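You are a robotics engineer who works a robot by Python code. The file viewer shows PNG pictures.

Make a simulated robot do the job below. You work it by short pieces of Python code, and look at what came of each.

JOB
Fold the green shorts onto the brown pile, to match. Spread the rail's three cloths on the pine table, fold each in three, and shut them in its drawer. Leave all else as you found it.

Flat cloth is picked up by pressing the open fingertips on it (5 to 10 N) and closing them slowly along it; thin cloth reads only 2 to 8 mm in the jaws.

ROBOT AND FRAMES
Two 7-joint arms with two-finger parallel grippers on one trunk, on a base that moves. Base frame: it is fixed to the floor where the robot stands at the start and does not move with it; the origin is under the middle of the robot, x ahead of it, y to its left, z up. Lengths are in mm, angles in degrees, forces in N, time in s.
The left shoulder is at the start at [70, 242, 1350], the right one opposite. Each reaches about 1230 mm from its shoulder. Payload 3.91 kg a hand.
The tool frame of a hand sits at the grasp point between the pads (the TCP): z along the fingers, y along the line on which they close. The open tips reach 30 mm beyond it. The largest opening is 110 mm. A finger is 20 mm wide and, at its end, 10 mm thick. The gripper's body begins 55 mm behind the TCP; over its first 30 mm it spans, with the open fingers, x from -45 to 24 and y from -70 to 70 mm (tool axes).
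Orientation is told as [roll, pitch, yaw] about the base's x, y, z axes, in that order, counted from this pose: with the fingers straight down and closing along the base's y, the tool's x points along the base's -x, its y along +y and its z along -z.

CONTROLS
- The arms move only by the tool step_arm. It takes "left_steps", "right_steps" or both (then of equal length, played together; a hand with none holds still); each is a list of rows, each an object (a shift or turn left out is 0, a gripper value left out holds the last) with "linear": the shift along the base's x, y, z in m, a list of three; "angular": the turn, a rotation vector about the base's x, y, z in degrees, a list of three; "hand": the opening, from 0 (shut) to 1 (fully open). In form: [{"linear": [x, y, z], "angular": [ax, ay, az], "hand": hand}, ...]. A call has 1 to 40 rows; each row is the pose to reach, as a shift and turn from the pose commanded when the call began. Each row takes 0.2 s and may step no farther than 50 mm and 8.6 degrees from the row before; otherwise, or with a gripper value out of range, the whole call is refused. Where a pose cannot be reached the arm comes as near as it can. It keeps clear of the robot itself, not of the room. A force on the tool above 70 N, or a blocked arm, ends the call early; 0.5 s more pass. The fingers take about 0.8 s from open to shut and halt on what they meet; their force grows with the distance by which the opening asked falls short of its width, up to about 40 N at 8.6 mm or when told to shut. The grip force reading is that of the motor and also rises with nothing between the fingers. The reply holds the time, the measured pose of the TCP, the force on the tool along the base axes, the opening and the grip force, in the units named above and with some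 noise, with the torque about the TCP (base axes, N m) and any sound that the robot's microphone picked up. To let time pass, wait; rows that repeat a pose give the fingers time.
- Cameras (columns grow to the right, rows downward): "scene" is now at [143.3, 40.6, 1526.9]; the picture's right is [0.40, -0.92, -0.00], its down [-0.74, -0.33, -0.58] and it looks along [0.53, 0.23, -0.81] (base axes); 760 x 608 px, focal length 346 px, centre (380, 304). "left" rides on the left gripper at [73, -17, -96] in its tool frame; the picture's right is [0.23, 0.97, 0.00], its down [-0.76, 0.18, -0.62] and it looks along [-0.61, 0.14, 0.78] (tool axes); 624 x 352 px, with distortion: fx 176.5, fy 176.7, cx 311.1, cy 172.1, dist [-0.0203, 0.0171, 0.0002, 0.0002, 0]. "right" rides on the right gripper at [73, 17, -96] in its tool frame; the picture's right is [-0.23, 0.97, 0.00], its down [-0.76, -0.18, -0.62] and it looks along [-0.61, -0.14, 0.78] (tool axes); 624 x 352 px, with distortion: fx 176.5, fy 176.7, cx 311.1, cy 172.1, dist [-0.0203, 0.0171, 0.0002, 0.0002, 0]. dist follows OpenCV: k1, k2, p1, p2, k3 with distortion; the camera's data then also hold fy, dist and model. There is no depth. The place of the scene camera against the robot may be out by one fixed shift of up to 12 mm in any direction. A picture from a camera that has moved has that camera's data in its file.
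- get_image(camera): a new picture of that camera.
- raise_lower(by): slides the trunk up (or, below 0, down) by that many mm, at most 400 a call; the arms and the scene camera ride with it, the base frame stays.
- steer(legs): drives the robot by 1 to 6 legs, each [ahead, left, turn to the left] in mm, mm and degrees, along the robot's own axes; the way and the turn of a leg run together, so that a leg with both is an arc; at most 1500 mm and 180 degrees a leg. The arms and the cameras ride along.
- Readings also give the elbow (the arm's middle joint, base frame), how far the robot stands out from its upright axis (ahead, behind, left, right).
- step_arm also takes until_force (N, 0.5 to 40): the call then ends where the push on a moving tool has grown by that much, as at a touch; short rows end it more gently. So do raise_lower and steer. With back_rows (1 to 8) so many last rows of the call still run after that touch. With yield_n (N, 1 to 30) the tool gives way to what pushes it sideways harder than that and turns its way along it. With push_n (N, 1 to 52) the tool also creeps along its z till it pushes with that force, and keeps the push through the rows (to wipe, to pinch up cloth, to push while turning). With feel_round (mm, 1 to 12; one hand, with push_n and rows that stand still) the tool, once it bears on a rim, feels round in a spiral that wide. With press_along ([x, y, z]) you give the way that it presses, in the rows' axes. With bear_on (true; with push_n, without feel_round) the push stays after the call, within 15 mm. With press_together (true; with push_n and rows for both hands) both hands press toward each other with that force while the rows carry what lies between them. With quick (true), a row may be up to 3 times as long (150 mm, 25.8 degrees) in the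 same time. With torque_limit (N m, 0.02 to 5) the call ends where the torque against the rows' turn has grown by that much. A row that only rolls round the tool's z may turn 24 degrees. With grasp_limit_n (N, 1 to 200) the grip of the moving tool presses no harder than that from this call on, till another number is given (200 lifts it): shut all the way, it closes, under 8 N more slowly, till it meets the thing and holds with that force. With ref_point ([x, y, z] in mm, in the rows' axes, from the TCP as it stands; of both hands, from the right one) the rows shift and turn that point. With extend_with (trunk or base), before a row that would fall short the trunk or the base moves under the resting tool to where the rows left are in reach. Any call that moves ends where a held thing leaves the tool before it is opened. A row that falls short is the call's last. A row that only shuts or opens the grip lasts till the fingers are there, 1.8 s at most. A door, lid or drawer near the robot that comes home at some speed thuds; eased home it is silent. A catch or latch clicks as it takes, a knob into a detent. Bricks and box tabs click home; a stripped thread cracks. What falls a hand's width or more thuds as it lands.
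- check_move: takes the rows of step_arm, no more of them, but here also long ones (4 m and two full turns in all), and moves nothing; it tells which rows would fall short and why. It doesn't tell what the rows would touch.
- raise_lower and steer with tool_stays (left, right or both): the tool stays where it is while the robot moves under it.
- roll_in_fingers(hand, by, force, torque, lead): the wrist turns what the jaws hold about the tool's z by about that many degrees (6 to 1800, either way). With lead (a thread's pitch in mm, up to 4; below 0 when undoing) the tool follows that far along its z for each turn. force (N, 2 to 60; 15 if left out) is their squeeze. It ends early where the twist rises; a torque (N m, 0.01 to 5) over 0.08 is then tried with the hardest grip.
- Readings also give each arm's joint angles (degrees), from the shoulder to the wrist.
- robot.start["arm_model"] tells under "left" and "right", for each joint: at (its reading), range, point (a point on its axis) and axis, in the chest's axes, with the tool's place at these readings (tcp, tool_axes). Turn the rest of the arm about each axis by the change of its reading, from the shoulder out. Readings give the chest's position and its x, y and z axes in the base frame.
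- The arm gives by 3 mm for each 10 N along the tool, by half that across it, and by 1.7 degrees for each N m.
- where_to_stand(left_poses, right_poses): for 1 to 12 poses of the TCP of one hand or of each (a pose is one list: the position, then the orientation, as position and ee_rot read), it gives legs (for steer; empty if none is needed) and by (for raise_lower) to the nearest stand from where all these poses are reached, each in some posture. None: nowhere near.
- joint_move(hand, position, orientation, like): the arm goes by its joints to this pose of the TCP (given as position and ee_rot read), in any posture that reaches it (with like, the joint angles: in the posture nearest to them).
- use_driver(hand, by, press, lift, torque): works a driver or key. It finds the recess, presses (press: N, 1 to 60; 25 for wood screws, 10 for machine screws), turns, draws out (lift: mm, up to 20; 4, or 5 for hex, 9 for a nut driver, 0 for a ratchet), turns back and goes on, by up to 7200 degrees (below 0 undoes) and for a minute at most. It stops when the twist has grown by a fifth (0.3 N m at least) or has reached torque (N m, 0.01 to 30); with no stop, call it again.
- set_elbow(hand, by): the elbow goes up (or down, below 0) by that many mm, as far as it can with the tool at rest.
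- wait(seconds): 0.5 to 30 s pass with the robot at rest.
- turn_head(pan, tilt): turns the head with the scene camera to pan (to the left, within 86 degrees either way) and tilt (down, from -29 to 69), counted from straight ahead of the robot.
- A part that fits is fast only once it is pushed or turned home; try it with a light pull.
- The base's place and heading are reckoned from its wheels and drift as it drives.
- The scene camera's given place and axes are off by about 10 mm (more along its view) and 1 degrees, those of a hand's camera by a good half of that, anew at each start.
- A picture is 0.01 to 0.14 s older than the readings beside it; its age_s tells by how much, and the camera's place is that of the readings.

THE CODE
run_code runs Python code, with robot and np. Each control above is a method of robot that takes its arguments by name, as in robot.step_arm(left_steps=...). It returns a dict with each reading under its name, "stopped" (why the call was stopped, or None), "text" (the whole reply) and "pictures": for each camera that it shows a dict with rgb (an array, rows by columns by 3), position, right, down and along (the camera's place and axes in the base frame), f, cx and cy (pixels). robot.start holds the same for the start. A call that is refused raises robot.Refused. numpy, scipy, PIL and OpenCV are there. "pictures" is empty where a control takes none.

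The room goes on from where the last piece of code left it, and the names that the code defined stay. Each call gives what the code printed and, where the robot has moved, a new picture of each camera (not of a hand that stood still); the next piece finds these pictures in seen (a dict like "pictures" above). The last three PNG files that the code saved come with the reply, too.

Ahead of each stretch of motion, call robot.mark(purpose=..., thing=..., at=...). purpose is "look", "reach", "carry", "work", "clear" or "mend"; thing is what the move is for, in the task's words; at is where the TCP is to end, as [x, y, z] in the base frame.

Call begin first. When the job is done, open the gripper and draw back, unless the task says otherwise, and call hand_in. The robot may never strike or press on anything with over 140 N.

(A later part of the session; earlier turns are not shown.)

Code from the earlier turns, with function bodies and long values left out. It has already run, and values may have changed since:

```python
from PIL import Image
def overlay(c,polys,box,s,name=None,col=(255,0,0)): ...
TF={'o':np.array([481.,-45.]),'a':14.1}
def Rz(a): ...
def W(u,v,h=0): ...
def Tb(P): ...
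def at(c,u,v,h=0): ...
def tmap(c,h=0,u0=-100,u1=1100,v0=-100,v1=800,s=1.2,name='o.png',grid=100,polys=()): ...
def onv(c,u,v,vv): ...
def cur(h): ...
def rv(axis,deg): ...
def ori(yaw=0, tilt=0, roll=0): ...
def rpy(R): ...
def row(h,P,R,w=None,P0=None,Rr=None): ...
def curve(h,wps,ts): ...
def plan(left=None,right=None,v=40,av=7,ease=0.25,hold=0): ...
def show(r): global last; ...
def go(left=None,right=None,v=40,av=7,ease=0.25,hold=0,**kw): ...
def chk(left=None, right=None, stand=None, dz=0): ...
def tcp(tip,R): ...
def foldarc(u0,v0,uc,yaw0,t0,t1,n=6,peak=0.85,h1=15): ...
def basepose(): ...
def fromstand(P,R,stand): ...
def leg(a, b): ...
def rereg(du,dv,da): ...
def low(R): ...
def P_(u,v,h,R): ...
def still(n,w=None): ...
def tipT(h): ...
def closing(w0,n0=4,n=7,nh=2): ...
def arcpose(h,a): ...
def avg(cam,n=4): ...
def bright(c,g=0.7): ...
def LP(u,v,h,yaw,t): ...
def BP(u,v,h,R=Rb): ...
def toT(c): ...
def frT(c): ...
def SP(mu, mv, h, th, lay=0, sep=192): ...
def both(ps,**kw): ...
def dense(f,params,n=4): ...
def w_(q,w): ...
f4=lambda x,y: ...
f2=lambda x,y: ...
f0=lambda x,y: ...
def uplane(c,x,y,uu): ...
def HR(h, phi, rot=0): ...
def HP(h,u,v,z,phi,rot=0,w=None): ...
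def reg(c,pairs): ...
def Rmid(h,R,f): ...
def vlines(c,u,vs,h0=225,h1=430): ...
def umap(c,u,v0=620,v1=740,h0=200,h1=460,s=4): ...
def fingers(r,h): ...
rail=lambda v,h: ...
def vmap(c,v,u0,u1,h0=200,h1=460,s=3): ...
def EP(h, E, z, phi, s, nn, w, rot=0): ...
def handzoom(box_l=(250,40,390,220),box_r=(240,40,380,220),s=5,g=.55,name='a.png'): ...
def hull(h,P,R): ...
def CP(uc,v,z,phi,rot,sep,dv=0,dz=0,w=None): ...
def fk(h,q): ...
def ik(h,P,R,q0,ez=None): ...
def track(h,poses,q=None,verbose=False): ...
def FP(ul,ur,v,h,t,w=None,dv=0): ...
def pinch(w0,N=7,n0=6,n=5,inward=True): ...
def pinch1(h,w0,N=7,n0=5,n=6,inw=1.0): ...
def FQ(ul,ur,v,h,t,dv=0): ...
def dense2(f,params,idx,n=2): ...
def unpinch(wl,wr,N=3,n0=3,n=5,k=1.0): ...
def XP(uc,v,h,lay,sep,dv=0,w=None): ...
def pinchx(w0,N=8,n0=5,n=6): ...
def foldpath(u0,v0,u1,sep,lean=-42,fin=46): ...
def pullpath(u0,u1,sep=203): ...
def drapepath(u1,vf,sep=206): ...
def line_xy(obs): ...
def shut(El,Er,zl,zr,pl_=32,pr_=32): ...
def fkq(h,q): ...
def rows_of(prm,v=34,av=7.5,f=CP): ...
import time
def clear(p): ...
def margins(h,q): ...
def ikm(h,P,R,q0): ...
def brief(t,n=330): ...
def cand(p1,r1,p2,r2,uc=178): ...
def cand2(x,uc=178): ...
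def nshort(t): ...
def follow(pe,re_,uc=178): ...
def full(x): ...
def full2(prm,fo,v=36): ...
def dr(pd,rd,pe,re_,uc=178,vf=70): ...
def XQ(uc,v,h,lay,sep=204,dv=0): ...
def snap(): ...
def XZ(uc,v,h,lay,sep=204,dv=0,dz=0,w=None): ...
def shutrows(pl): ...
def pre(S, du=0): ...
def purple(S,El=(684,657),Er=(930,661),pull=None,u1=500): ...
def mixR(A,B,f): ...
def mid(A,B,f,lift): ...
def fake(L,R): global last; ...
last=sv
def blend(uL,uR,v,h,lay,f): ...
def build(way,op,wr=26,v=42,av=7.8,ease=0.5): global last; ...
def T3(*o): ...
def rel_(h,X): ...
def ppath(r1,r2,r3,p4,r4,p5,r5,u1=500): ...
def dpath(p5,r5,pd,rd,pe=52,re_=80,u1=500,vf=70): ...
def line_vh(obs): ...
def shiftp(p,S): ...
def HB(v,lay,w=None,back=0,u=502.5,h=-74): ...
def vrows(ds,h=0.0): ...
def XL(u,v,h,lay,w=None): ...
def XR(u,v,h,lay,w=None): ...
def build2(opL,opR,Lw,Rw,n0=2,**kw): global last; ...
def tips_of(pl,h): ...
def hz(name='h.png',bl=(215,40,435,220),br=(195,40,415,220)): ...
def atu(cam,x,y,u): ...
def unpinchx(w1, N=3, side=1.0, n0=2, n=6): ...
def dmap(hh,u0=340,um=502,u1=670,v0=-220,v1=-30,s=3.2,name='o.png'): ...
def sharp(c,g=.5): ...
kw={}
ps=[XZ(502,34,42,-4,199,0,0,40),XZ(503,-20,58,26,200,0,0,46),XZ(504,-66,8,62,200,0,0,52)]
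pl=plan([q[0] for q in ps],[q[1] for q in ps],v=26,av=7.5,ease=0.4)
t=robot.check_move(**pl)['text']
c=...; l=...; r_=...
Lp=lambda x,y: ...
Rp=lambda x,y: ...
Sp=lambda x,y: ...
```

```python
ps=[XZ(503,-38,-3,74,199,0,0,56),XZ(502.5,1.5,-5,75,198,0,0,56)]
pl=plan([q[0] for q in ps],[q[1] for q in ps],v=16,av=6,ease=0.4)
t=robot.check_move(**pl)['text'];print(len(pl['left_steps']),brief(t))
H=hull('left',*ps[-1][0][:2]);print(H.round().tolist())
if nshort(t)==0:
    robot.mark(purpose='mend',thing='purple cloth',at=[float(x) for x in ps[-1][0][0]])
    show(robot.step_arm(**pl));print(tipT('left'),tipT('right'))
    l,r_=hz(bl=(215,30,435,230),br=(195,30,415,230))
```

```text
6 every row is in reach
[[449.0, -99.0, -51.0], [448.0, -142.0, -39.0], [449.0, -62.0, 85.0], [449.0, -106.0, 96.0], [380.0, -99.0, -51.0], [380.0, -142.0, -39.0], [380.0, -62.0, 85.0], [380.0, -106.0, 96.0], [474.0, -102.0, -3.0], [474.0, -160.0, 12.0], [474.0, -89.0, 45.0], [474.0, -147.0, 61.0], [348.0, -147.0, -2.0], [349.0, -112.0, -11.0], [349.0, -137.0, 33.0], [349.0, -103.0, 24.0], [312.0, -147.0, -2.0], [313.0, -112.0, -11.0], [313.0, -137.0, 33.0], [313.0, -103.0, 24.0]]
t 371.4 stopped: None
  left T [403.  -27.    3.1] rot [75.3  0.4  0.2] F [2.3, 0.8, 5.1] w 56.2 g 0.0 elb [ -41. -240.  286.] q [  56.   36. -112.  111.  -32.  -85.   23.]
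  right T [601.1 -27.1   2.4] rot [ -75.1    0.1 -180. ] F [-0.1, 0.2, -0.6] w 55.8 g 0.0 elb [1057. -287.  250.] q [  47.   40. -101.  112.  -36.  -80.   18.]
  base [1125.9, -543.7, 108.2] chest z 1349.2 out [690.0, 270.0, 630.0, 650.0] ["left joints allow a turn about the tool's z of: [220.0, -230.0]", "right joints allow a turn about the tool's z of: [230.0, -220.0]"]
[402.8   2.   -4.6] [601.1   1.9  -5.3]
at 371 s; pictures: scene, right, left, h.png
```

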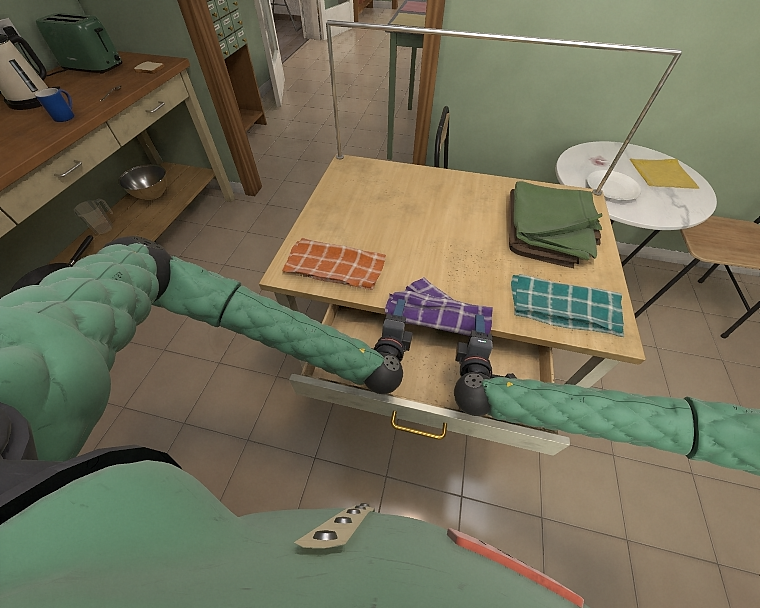

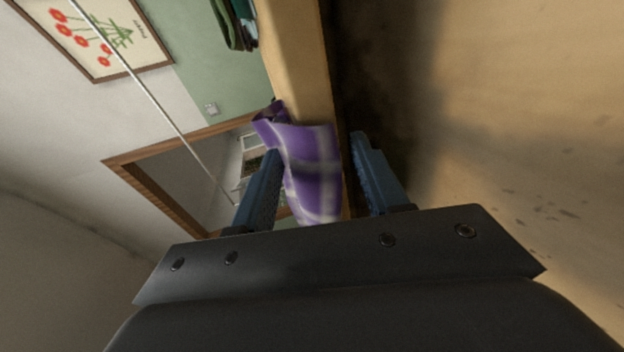

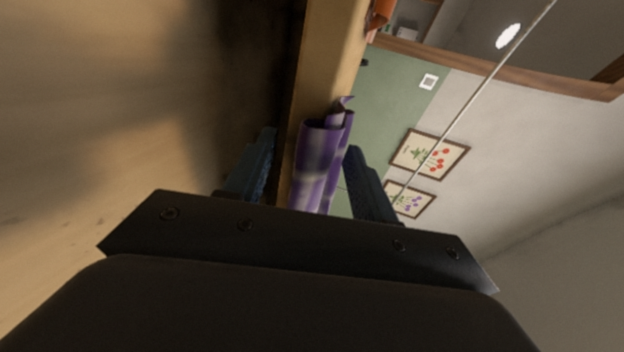

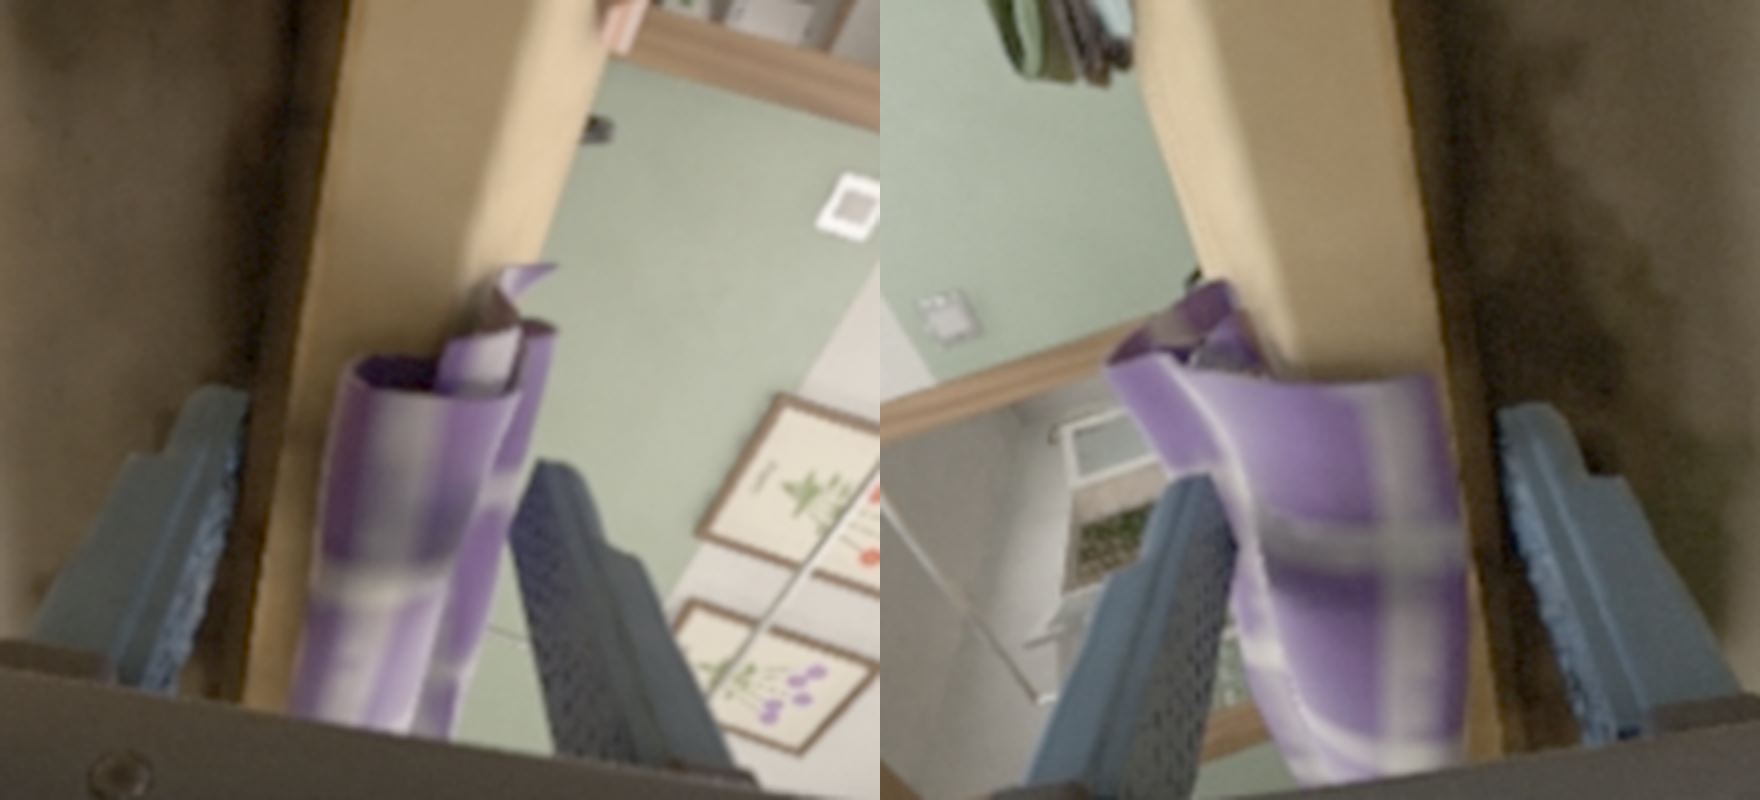

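```python
Lw=[XL(403,0,-2,75,42),XL(403,-2,1,75,28),XL(403,-4,3,75,14),XL(403,-5,4,75,0)]
Rw=[XR(601,-1,-4,75,42),XR(601,-6,0,75,28),XR(601,-10,3,75,14),XR(601,-11,4,75,0)]
a=[row('left',*q) for q in Lw];b=[row('right',*q) for q in Rw];a+=[a[-1]];b+=[b[-1]]
robot.mark(purpose='mend',thing='purple cloth',at=[float(x) for x in Lw[-1][0]])
show(robot.step_arm(left_steps=a,right_steps=b));print(tipT('left'),tipT('right'))
l,r_=hz(bl=(215,30,435,230),br=(195,30,415,230));c=avg('scene',3);overlay(bright(c,.7),[],(360,250,520,370),7,'s.png');
```

```text
t 372.9 stopped: None
  left T [403.5 -34.8  13.8] rot [75.3 -0.2 -0.3] F [2.6, 0.4, 11.1] w 4.3 g 40.2 elb [ -45. -240.  291.] q [  56.   37. -112.  113.  -32.  -85.   24.]
  right T [600.6 -40.3  12.2] rot [ -74.9    0.1 -180. ] F [-0.5, 0.2, -0.2] w 7.2 g 15.6 elb [1061. -288.  253.] q [  48.   40. -102.  114.  -36.  -82.   17.]
  base [1125.9, -543.7, 108.2] chest z 1349.6 out [670.0, 270.0, 630.0, 650.0] ["left joints allow a turn about the tool's z of: [220.0, -230.0]", "right joints allow a turn about the tool's z of: [230.0, -220.0]"]
[403.7  -5.8   6.2] [600.7 -11.4   4.4]
at 373 s; pictures: scene, right, left, h.png, s.png
```

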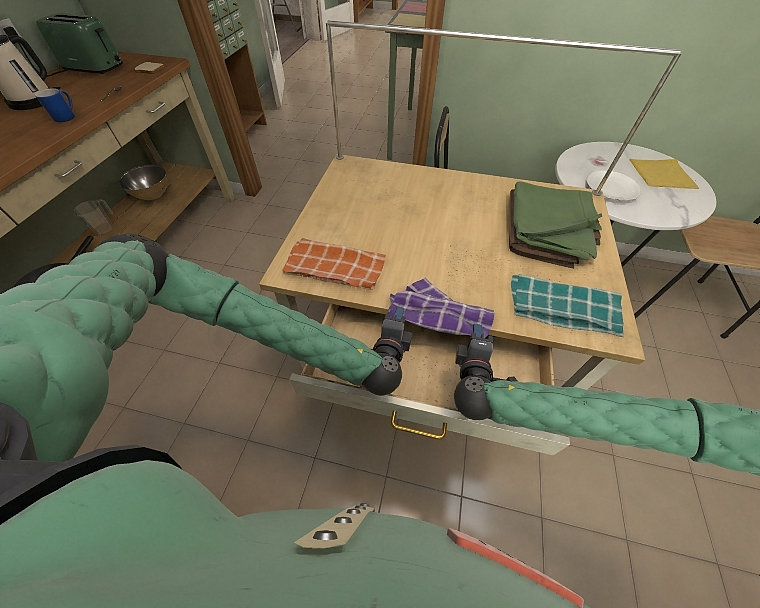

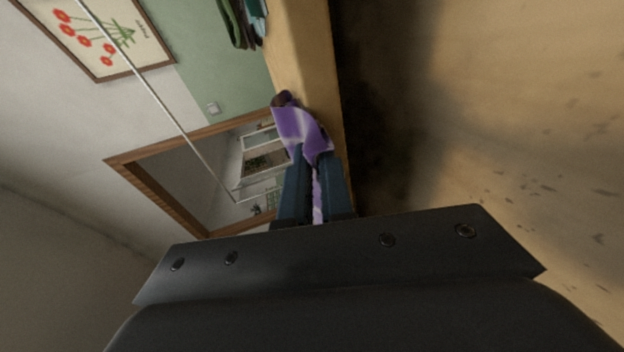

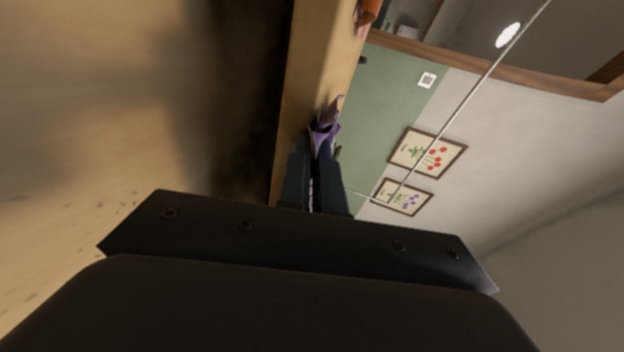

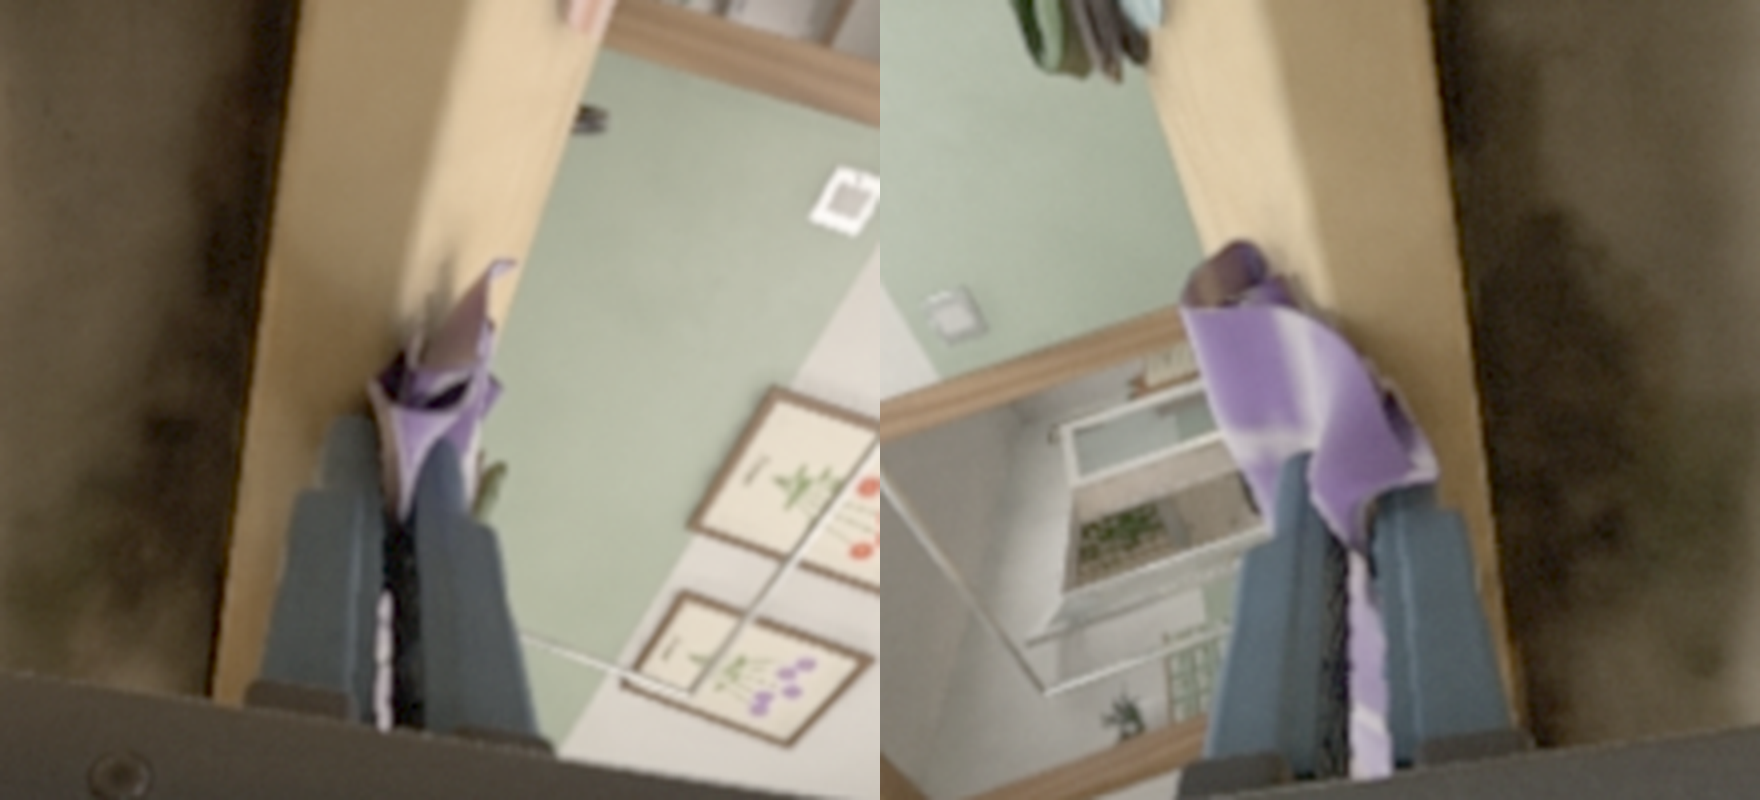

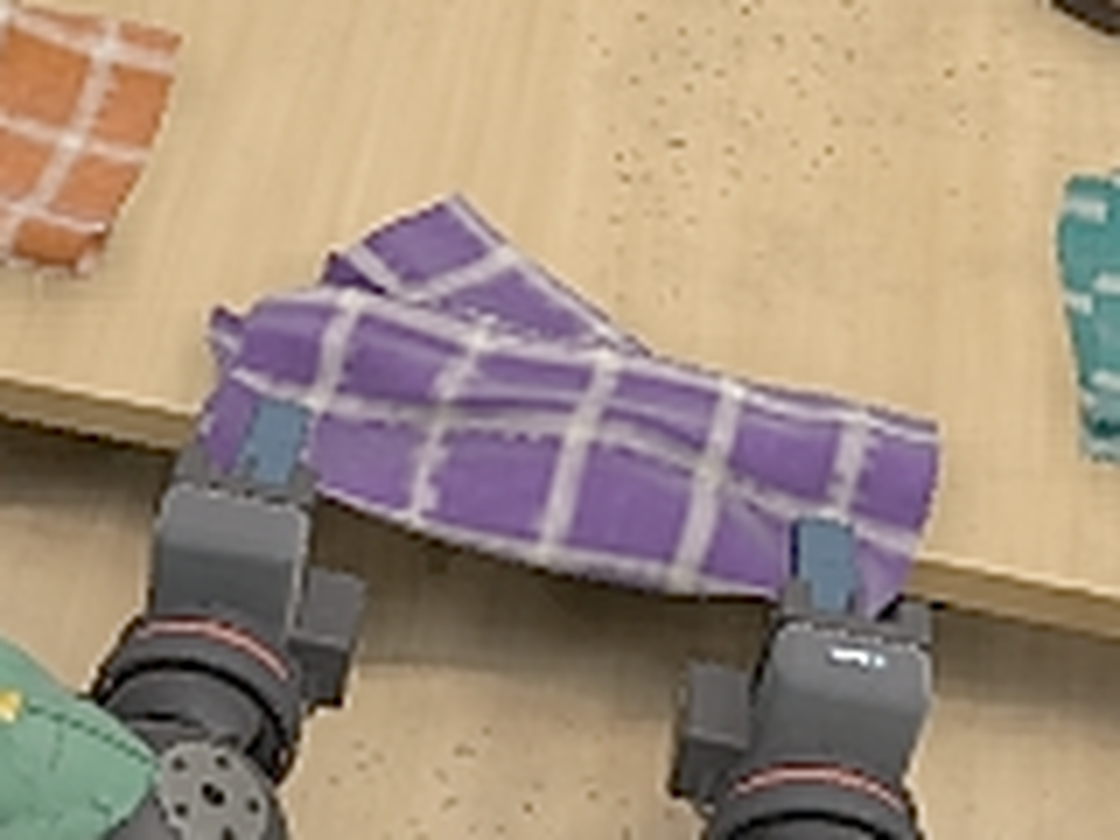

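```python
prm=[(502.2,-8.6,5.3,75,197,2.8,1),(502,-16,40,66,198,2,0),(502,-14,150,28,200,0,0),(502,-30,250,-8,202,0,0),(502,-100,245,-22,203,0,0),(502,-165,198,-26,203,0,0)]
pl,ps=rows_of(prm,v=26,av=7,f=XZ);shutrows(pl)
t=robot.check_move(**pl)['text'];print(len(pl['left_steps']),brief(t))
if nshort(t)==0:
    robot.mark(purpose='mend',thing='purple cloth',at=[float(x) for x in ps[-1][0][0]])
    show(robot.step_arm(**pl));print(tipT('left'),tipT('right'))
```

```text
21 every row is in reach
t 377.6 stopped: None
  left T [ 400.7 -151.   223.1] rot [-26.6   0.1   0.1] F [2.6, 0.7, -0.8] w 4.0 g 39.8 elb [ -83. -198.  443.] q [ 75.  42. -92. 122. 100. -91. -10.]
  right T [ 603.5 -151.6  224.9] rot [  25.9   -0.4 -180.3] F [-2.8, -1.3, -0.1] w 4.7 g 6.5 elb [1084. -222.  385.] q [ 65.  44. -80. 123.  96. -98. -10.]
  base [1125.9, -543.7, 108.2] chest z 1349.4 out [680.0, 270.0, 660.0, 670.0] ["left joints allow a turn about the tool's z of: [160.0, -200.0]", "right joints allow a turn about the tool's z of: [180.0, -160.0]"]
[ 400.7 -164.4  196.3] [ 603.2 -164.7  197.8]
at 378 s; pictures: scene, right, left
```

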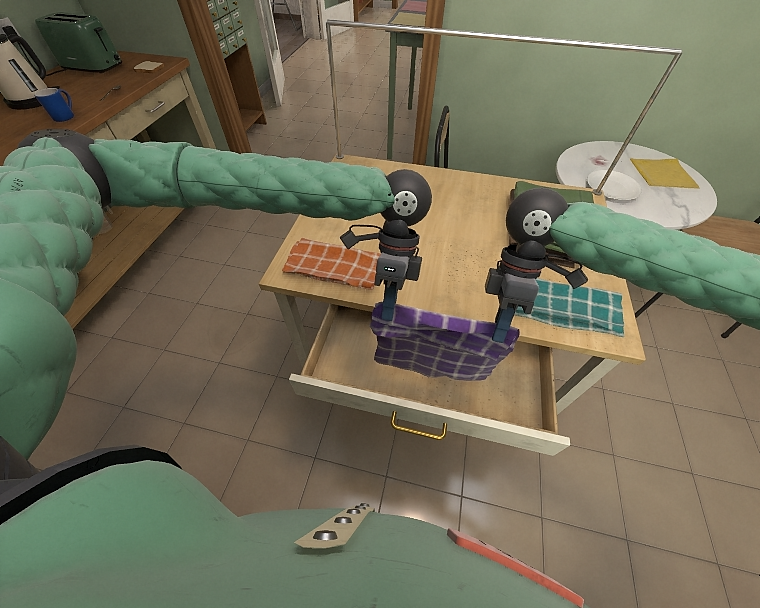

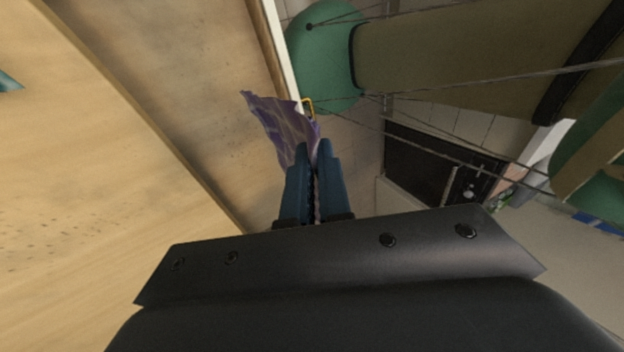

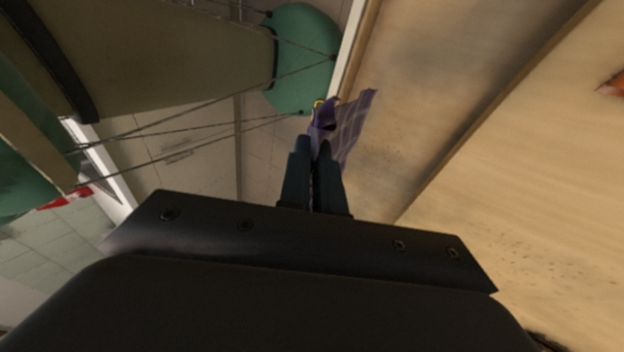

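```python
time.sleep(2)
c=avg('scene',3);l=avg('left',3);r_=avg('right',3)
A=overlay(bright(c),[],(355,285,535,405),7)
B=np.hstack([overlay(sharp(l),[],(295,70,385,190),7),overlay(sharp(r_),[],(235,70,325,190),7)])
Image.fromarray(np.vstack([A,B])).save('h.png')
```

```text
at 380 s; pictures: h.png
```

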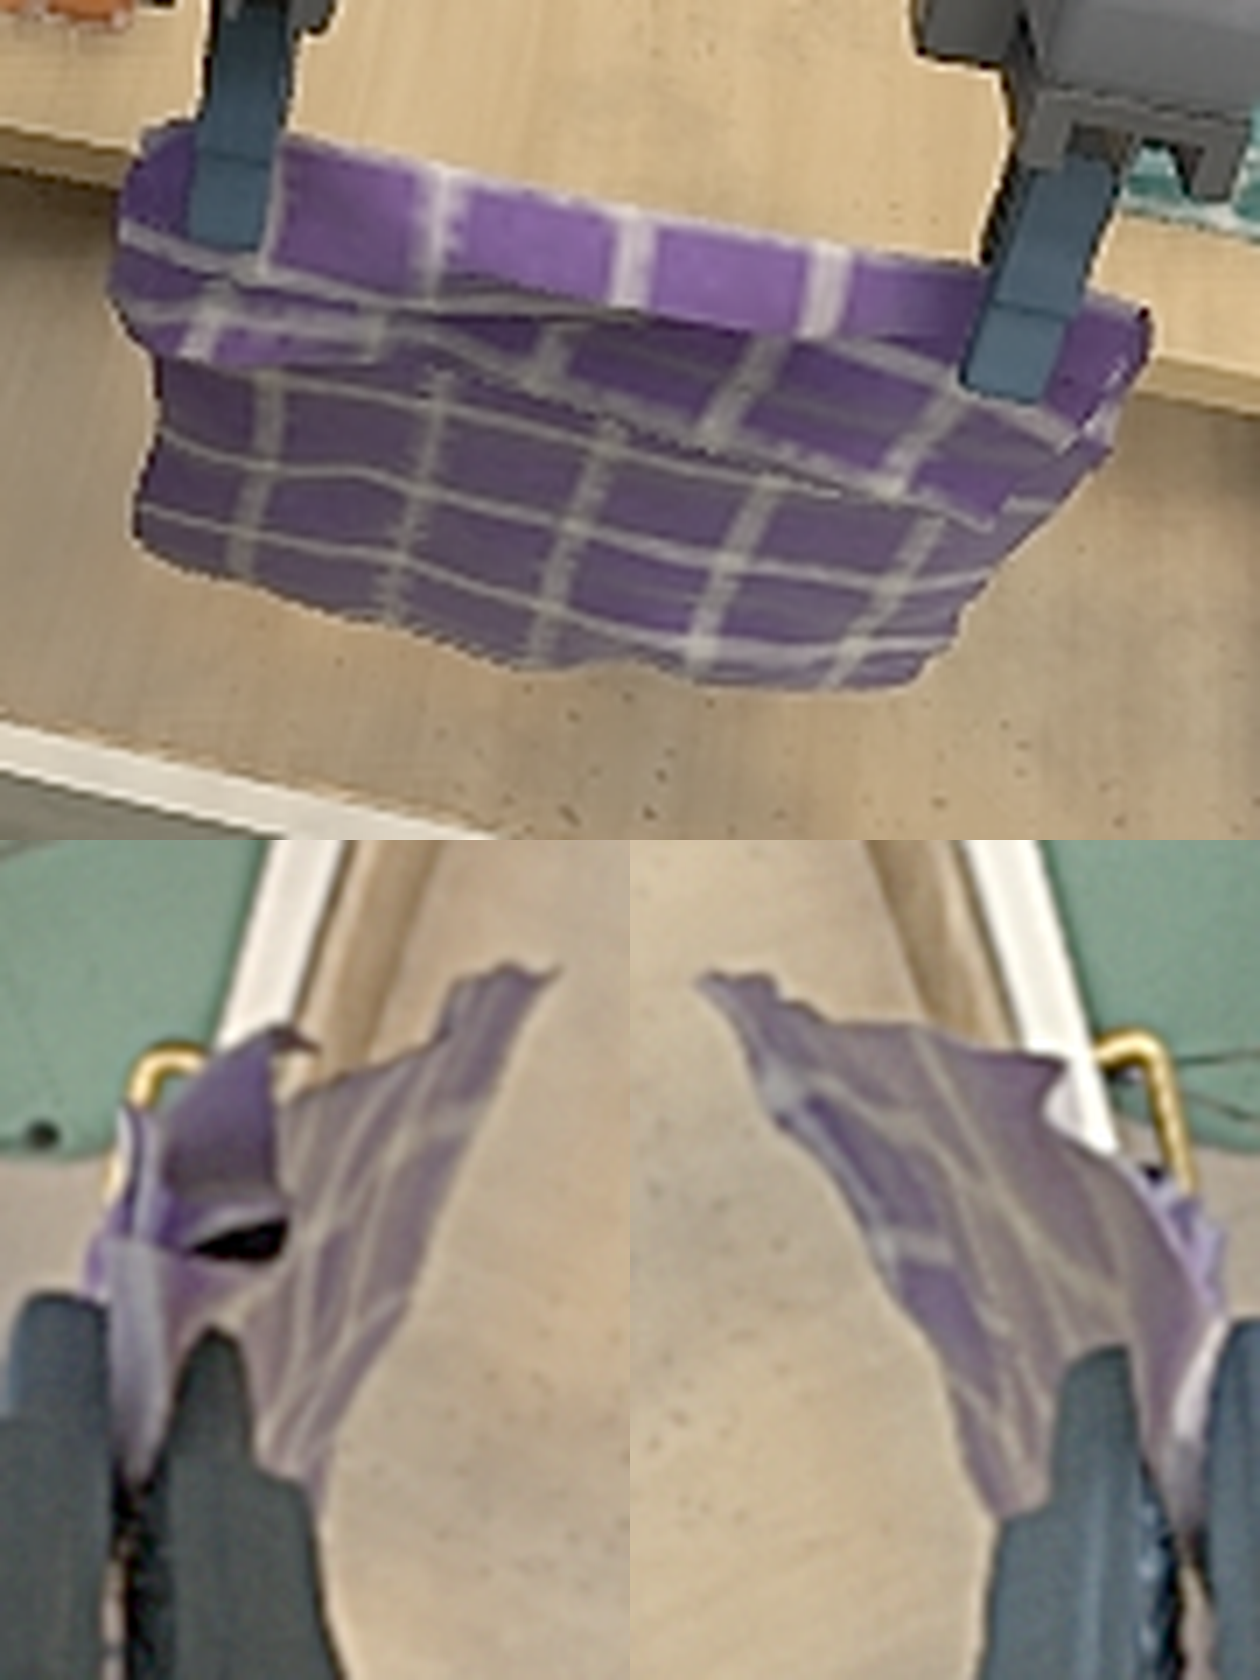

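```python
Sp=lambda x,y:(c,355+x/7-.5,285+y/7-.5);Lp=lambda x,y:(l,295+x/7-.5,70+(y-840)/7-.5);Rp=lambda x,y:(r_,235+(x-630)/7-.5,70+(y-840)/7-.5)
print('long L corner',T3(Sp(138,545),Lp(562,968)),'long R corner',T3(Sp(912,682),Rp(697,977)))
print('short L corner',T3(Sp(155,358),Lp(320,1050)),T3(Sp(110,290),Lp(285,1025)))
print('short R corner',T3(Sp(995,528),Rp(1075,1062)),T3(Sp(995,528),Rp(1130,1160)))
print('long cross L 363',T3(Sp(245,532),Lp(440,1120)),'R',T3(Sp(850,660),Rp(780,1095)))
```

```text
long L corner (array([ 372.9, -157.5,   -5.4]), [0.4, 0.4]) long R corner (array([ 631.6, -144.7,   -8.1]), [0.0, 0.0])
short L corner (array([ 377.6, -168.8,  132.3]), [3.5, 3.5]) (array([ 366.6, -167.1,  162.8]), [1.0, 1.0])
short R corner (array([ 622.7, -175.2,  143.2]), [5.4, 5.4]) (array([ 615.6, -178.3,  153.4]), [0.0, 0.0])
long cross L 363 (array([ 407.2, -163.9,   29.3]), [2.9, 2.9]) R (array([ 607.1, -150.3,    9.6]), [1.0, 1.0])
at 380 s; pictures: none, as the robot has not moved
```

```python
c=avg('scene',8);l=avg('left',8);r_=avg('right',8)
A=vmap(sharp(c,.6),-168,340,660,-60,240,3)
B=np.hstack([vmap(sharp(l),-165,340,500,-60,240,3),vmap(sharp(r_),-165,500,660,-60,240,3)])
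Image.fromarray(np.hstack([A,B])).save('h.png')
overlay(sharp(c,.55),[],(360,290,530,395),10,'s.png');
```

```text
at 380 s; pictures: h.png, s.png
```

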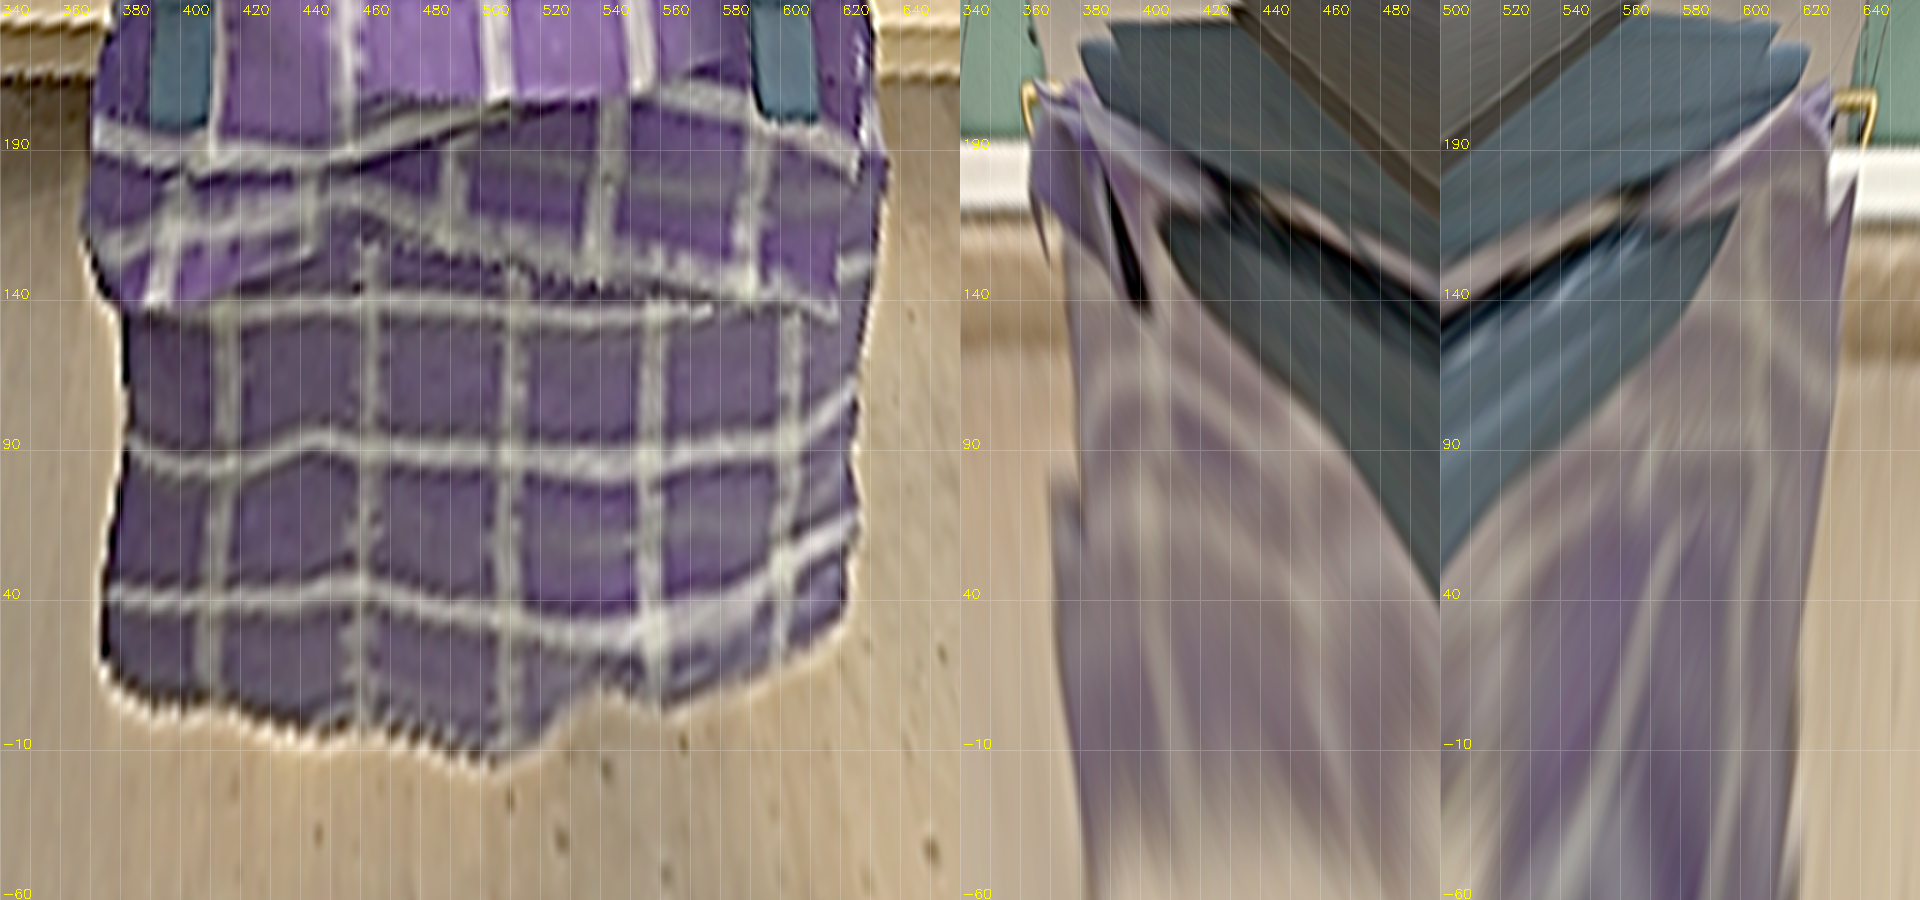

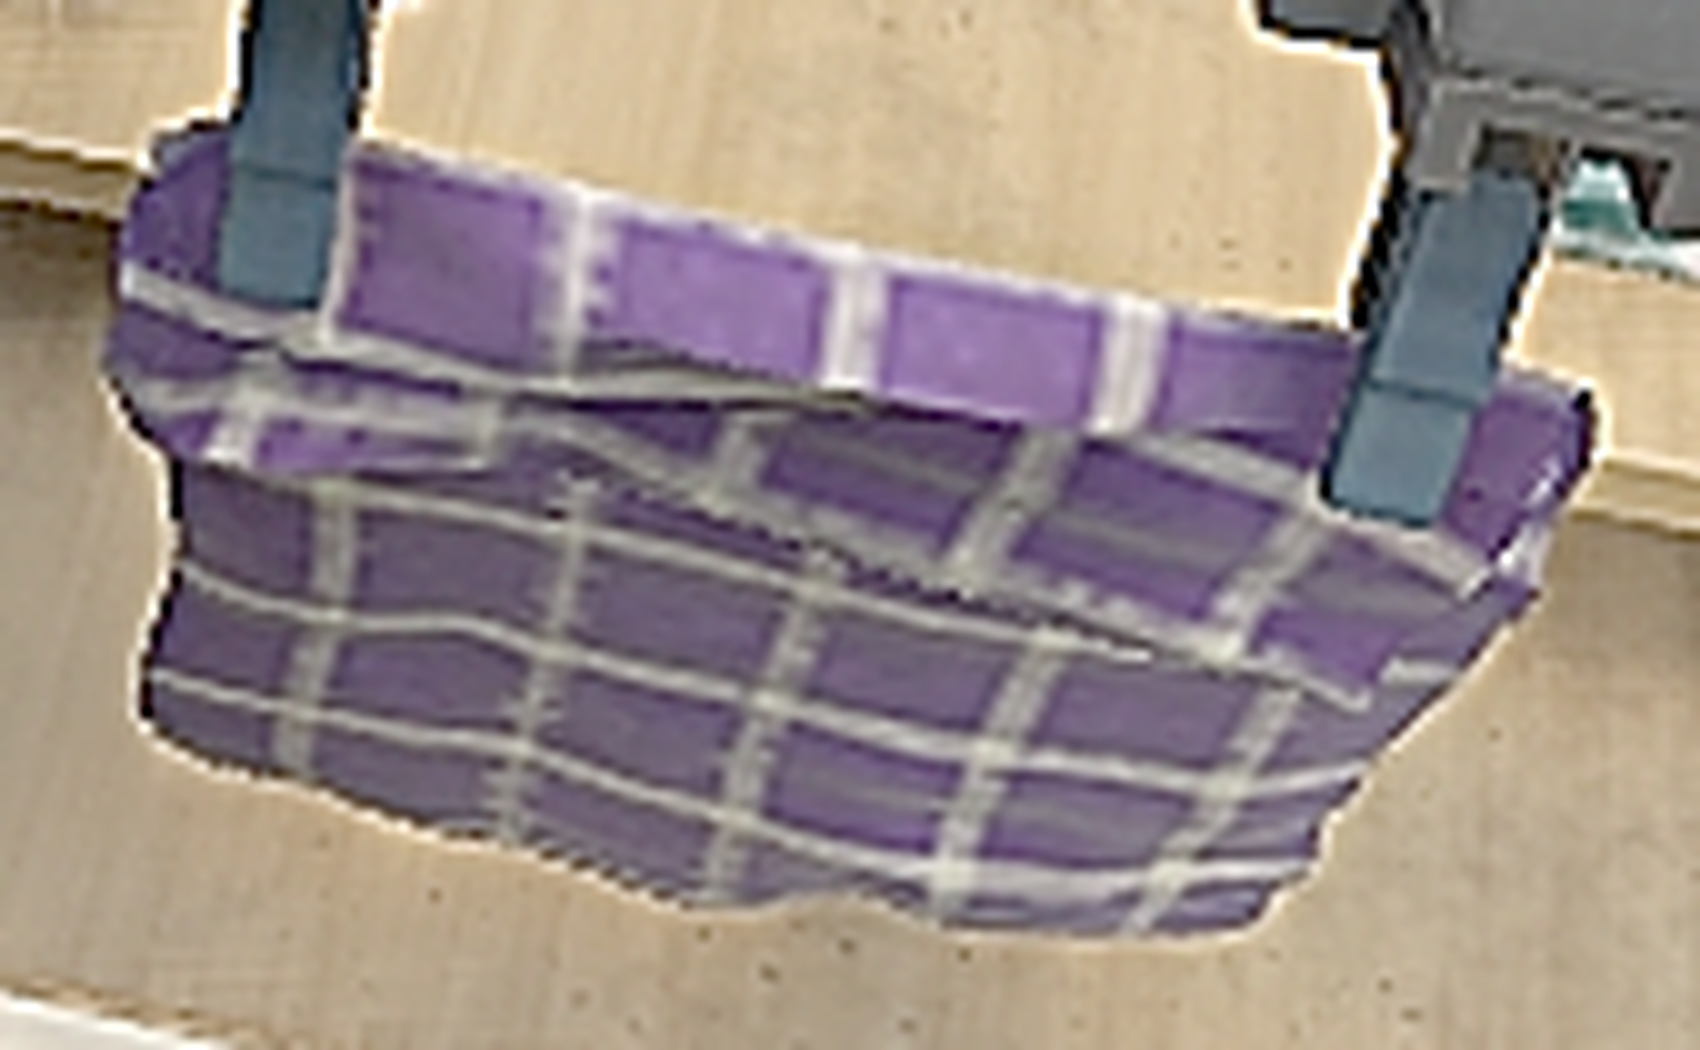

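```python
prm=[(502,-164.5,197,-26,202.5,0,0),(502,-80,160,-28,200,0,0),(502,20,125,-30,199,0,0),(502,105,72,-36,199,0,0),(502,172,22,-40,199,0,0)]
pl,ps=rows_of(prm,v=24,av=6,f=XZ);shutrows(pl)
t=robot.check_move(**pl)['text'];print(len(pl['left_steps']),brief(t),hull('left',*ps[-1][0][:2])[:,2].min())
if nshort(t)==0:
    robot.mark(purpose='mend',thing='purple cloth',at=[float(x) for x in ps[-1][0][0]])
    show(robot.step_arm(**pl));print(tipT('left'),tipT('right'))
    c=avg('scene',4);tmap(bright(c,.8),2,320,700,-70,260,3,grid=50)
```

```text
19 every row is in reach 42.118644987055404
t 383.9 stopped: None
  left T [401.9 191.6  45.1] rot [-39.8   0.1   0.1] F [1.2, 0.1, 0.4] w 4.0 g 40.2 elb [ 161. -106.  370.] q [  70.   14.  -93.   47.  103. -104.  -56.]
  right T [601.8 191.6  44.5] rot [  39.8    0.3 -179.9] F [-0.3, -1.0, 0.2] w 4.7 g 7.0 elb [ 841. -116.  344.] q [  66.   15.  -84.   48.   94. -108.  -55.]
  base [1125.9, -543.7, 108.2] chest z 1349.0 out [1060.0, 270.0, 420.0, 440.0] ["left joints allow a turn about the tool's z of: [110.0, -230.0]", "right joints allow a turn about the tool's z of: [230.0, -110.0]"]
[401.9 172.4  22. ] [602.  172.4  21.4]
at 385 s; pictures: scene, right, left, o.png
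```

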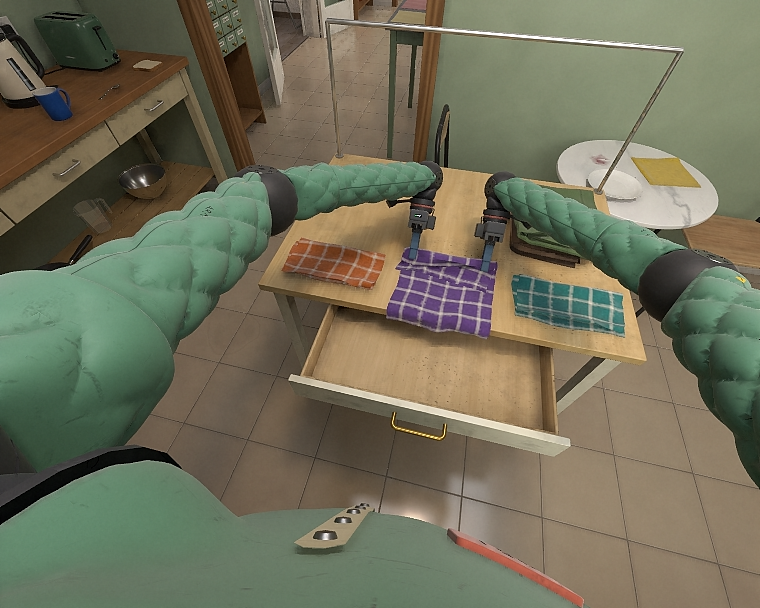

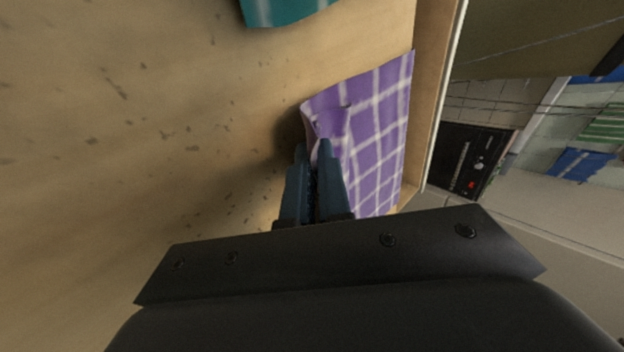

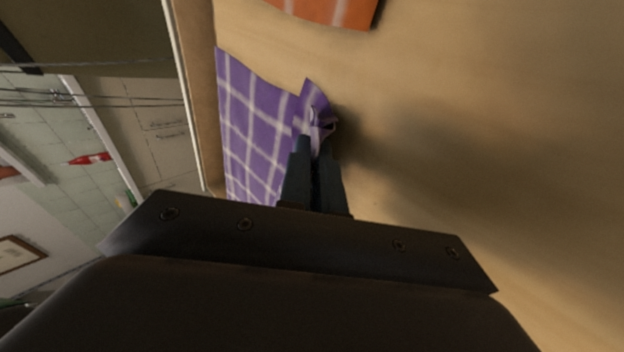

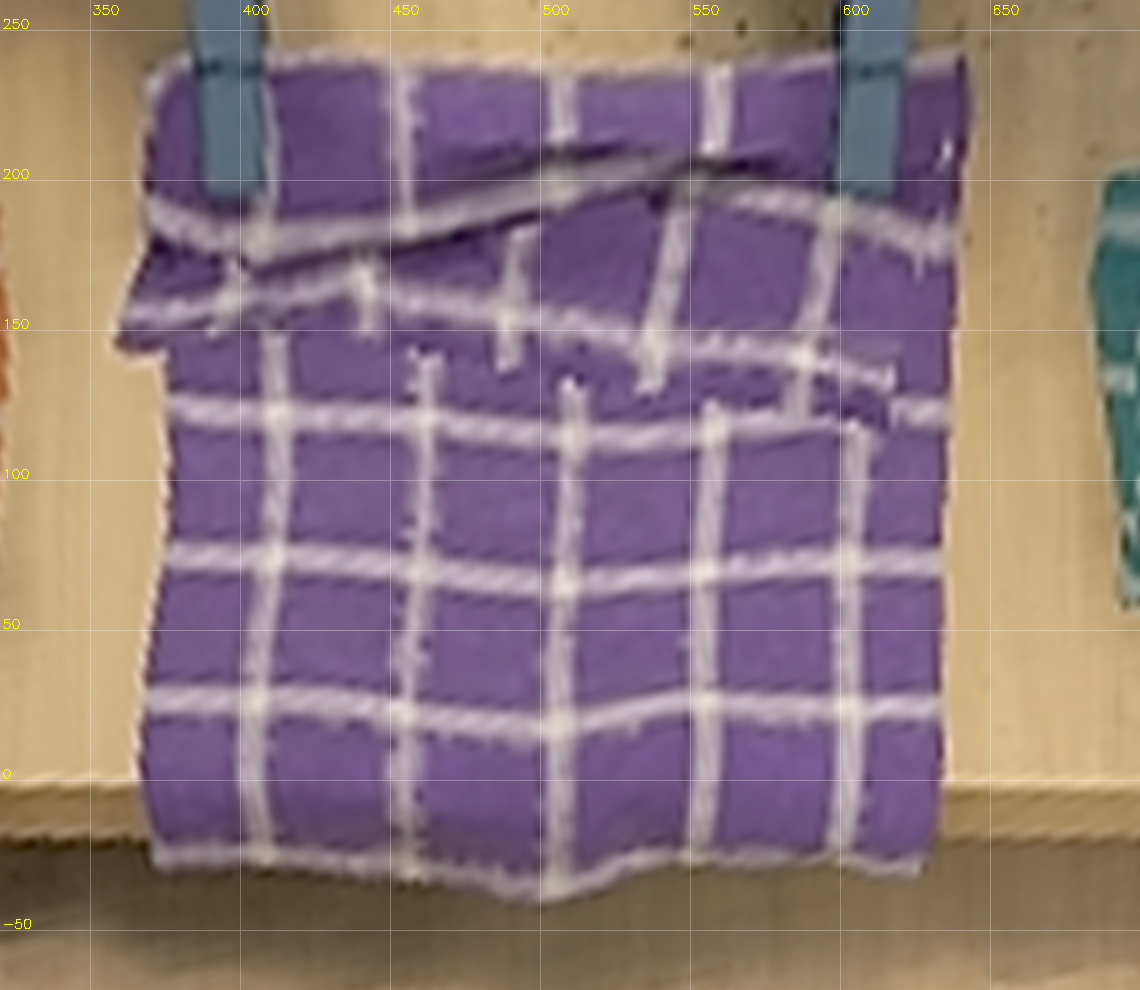

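```python
p1=XZ(502,179,21,-40,199,0,0,0)
a0=[row('left',*p1[0])];b0=[row('right',*p1[1])]
op=XZ(502,180,24,-40,199,0,0,30)
ps=[XZ(502,196,48,-36,199,0,0,32),XZ(501,125,92,0,202,0,0,38),XZ(500,-5,62,45,204,0,0,42),XZ(499,-48,2,74,206,0,0,44)]
pl=build2(op[0],op[1],[q[0] for q in ps],[q[1] for q in ps],v=30,av=7.8,ease=0.4)
pl={'left_steps':a0+pl['left_steps'],'right_steps':b0+pl['right_steps']}
t=robot.check_move(**pl)['text'];print(len(pl['left_steps']),brief(t));print(tips_of(pl,'left'))
if nshort(t)==0:
    robot.mark(purpose='mend',thing='purple cloth',at=[float(x) for x in ps[-1][0][0]])
    show(robot.step_arm(**pl));print(tipT('left'),tipT('right'))
    l,r_=hz(bl=(215,30,435,230),br=(195,30,415,230));c=avg('scene',3);overlay(bright(c,.7),[],(360,235,520,355),7,'s.png')
```

```text
23 every row is in reach
[[402.0, 179.0, 21.0], [403.0, 180.0, 24.0], [403.0, 180.0, 24.0], [403.0, 190.0, 37.0], [402.0, 196.0, 48.0], [402.0, 196.0, 55.0], [402.0, 191.0, 64.0], [402.0, 181.0, 73.0], [401.0, 166.0, 82.0], [401.0, 147.0, 89.0], [400.0, 127.0, 92.0], [400.0, 107.0, 91.0], [399.0, 82.0, 87.0], [399.0, 55.0, 82.0], [399.0, 29.0, 75.0], [398.0, 8.0, 68.0], [398.0, -7.0, 61.0], [398.0, -18.0, 53.0], [397.0, -27.0, 42.0], [397.0, -34.0, 32.0], [397.0, -40.0, 21.0], [396.0, -44.0, 11.0], [396.0, -48.0, 2.0]]
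t 389.9 stopped: None
  left T [396.  -77.7  10.7] rot [74.   0.1  0.1] F [2.3, 1.1, 5.5] w 45.0 g 0.0 elb [ -52. -245.  290.] q [  56.   38. -115.  117.  -32.  -89.   24.]
  right T [602.4 -77.8  11. ] rot [ -73.8    0.4 -179.9] F [-0.1, -0.1, -0.9] w 42.8 g 0.0 elb [1066. -292.  254.] q [  48.   41. -105.  117.  -36.  -85.   17.]
  base [1125.9, -543.7, 108.2] chest z 1348.7 out [640.0, 270.0, 640.0, 660.0] ["left joints allow a turn about the tool's z of: [220.0, -230.0]", "right joints allow a turn about the tool's z of: [230.0, -220.0]"]
[396.  -48.9   2.4] [602.4 -49.    2.6]
at 390 s; pictures: scene, right, left, h.png, s.png
```

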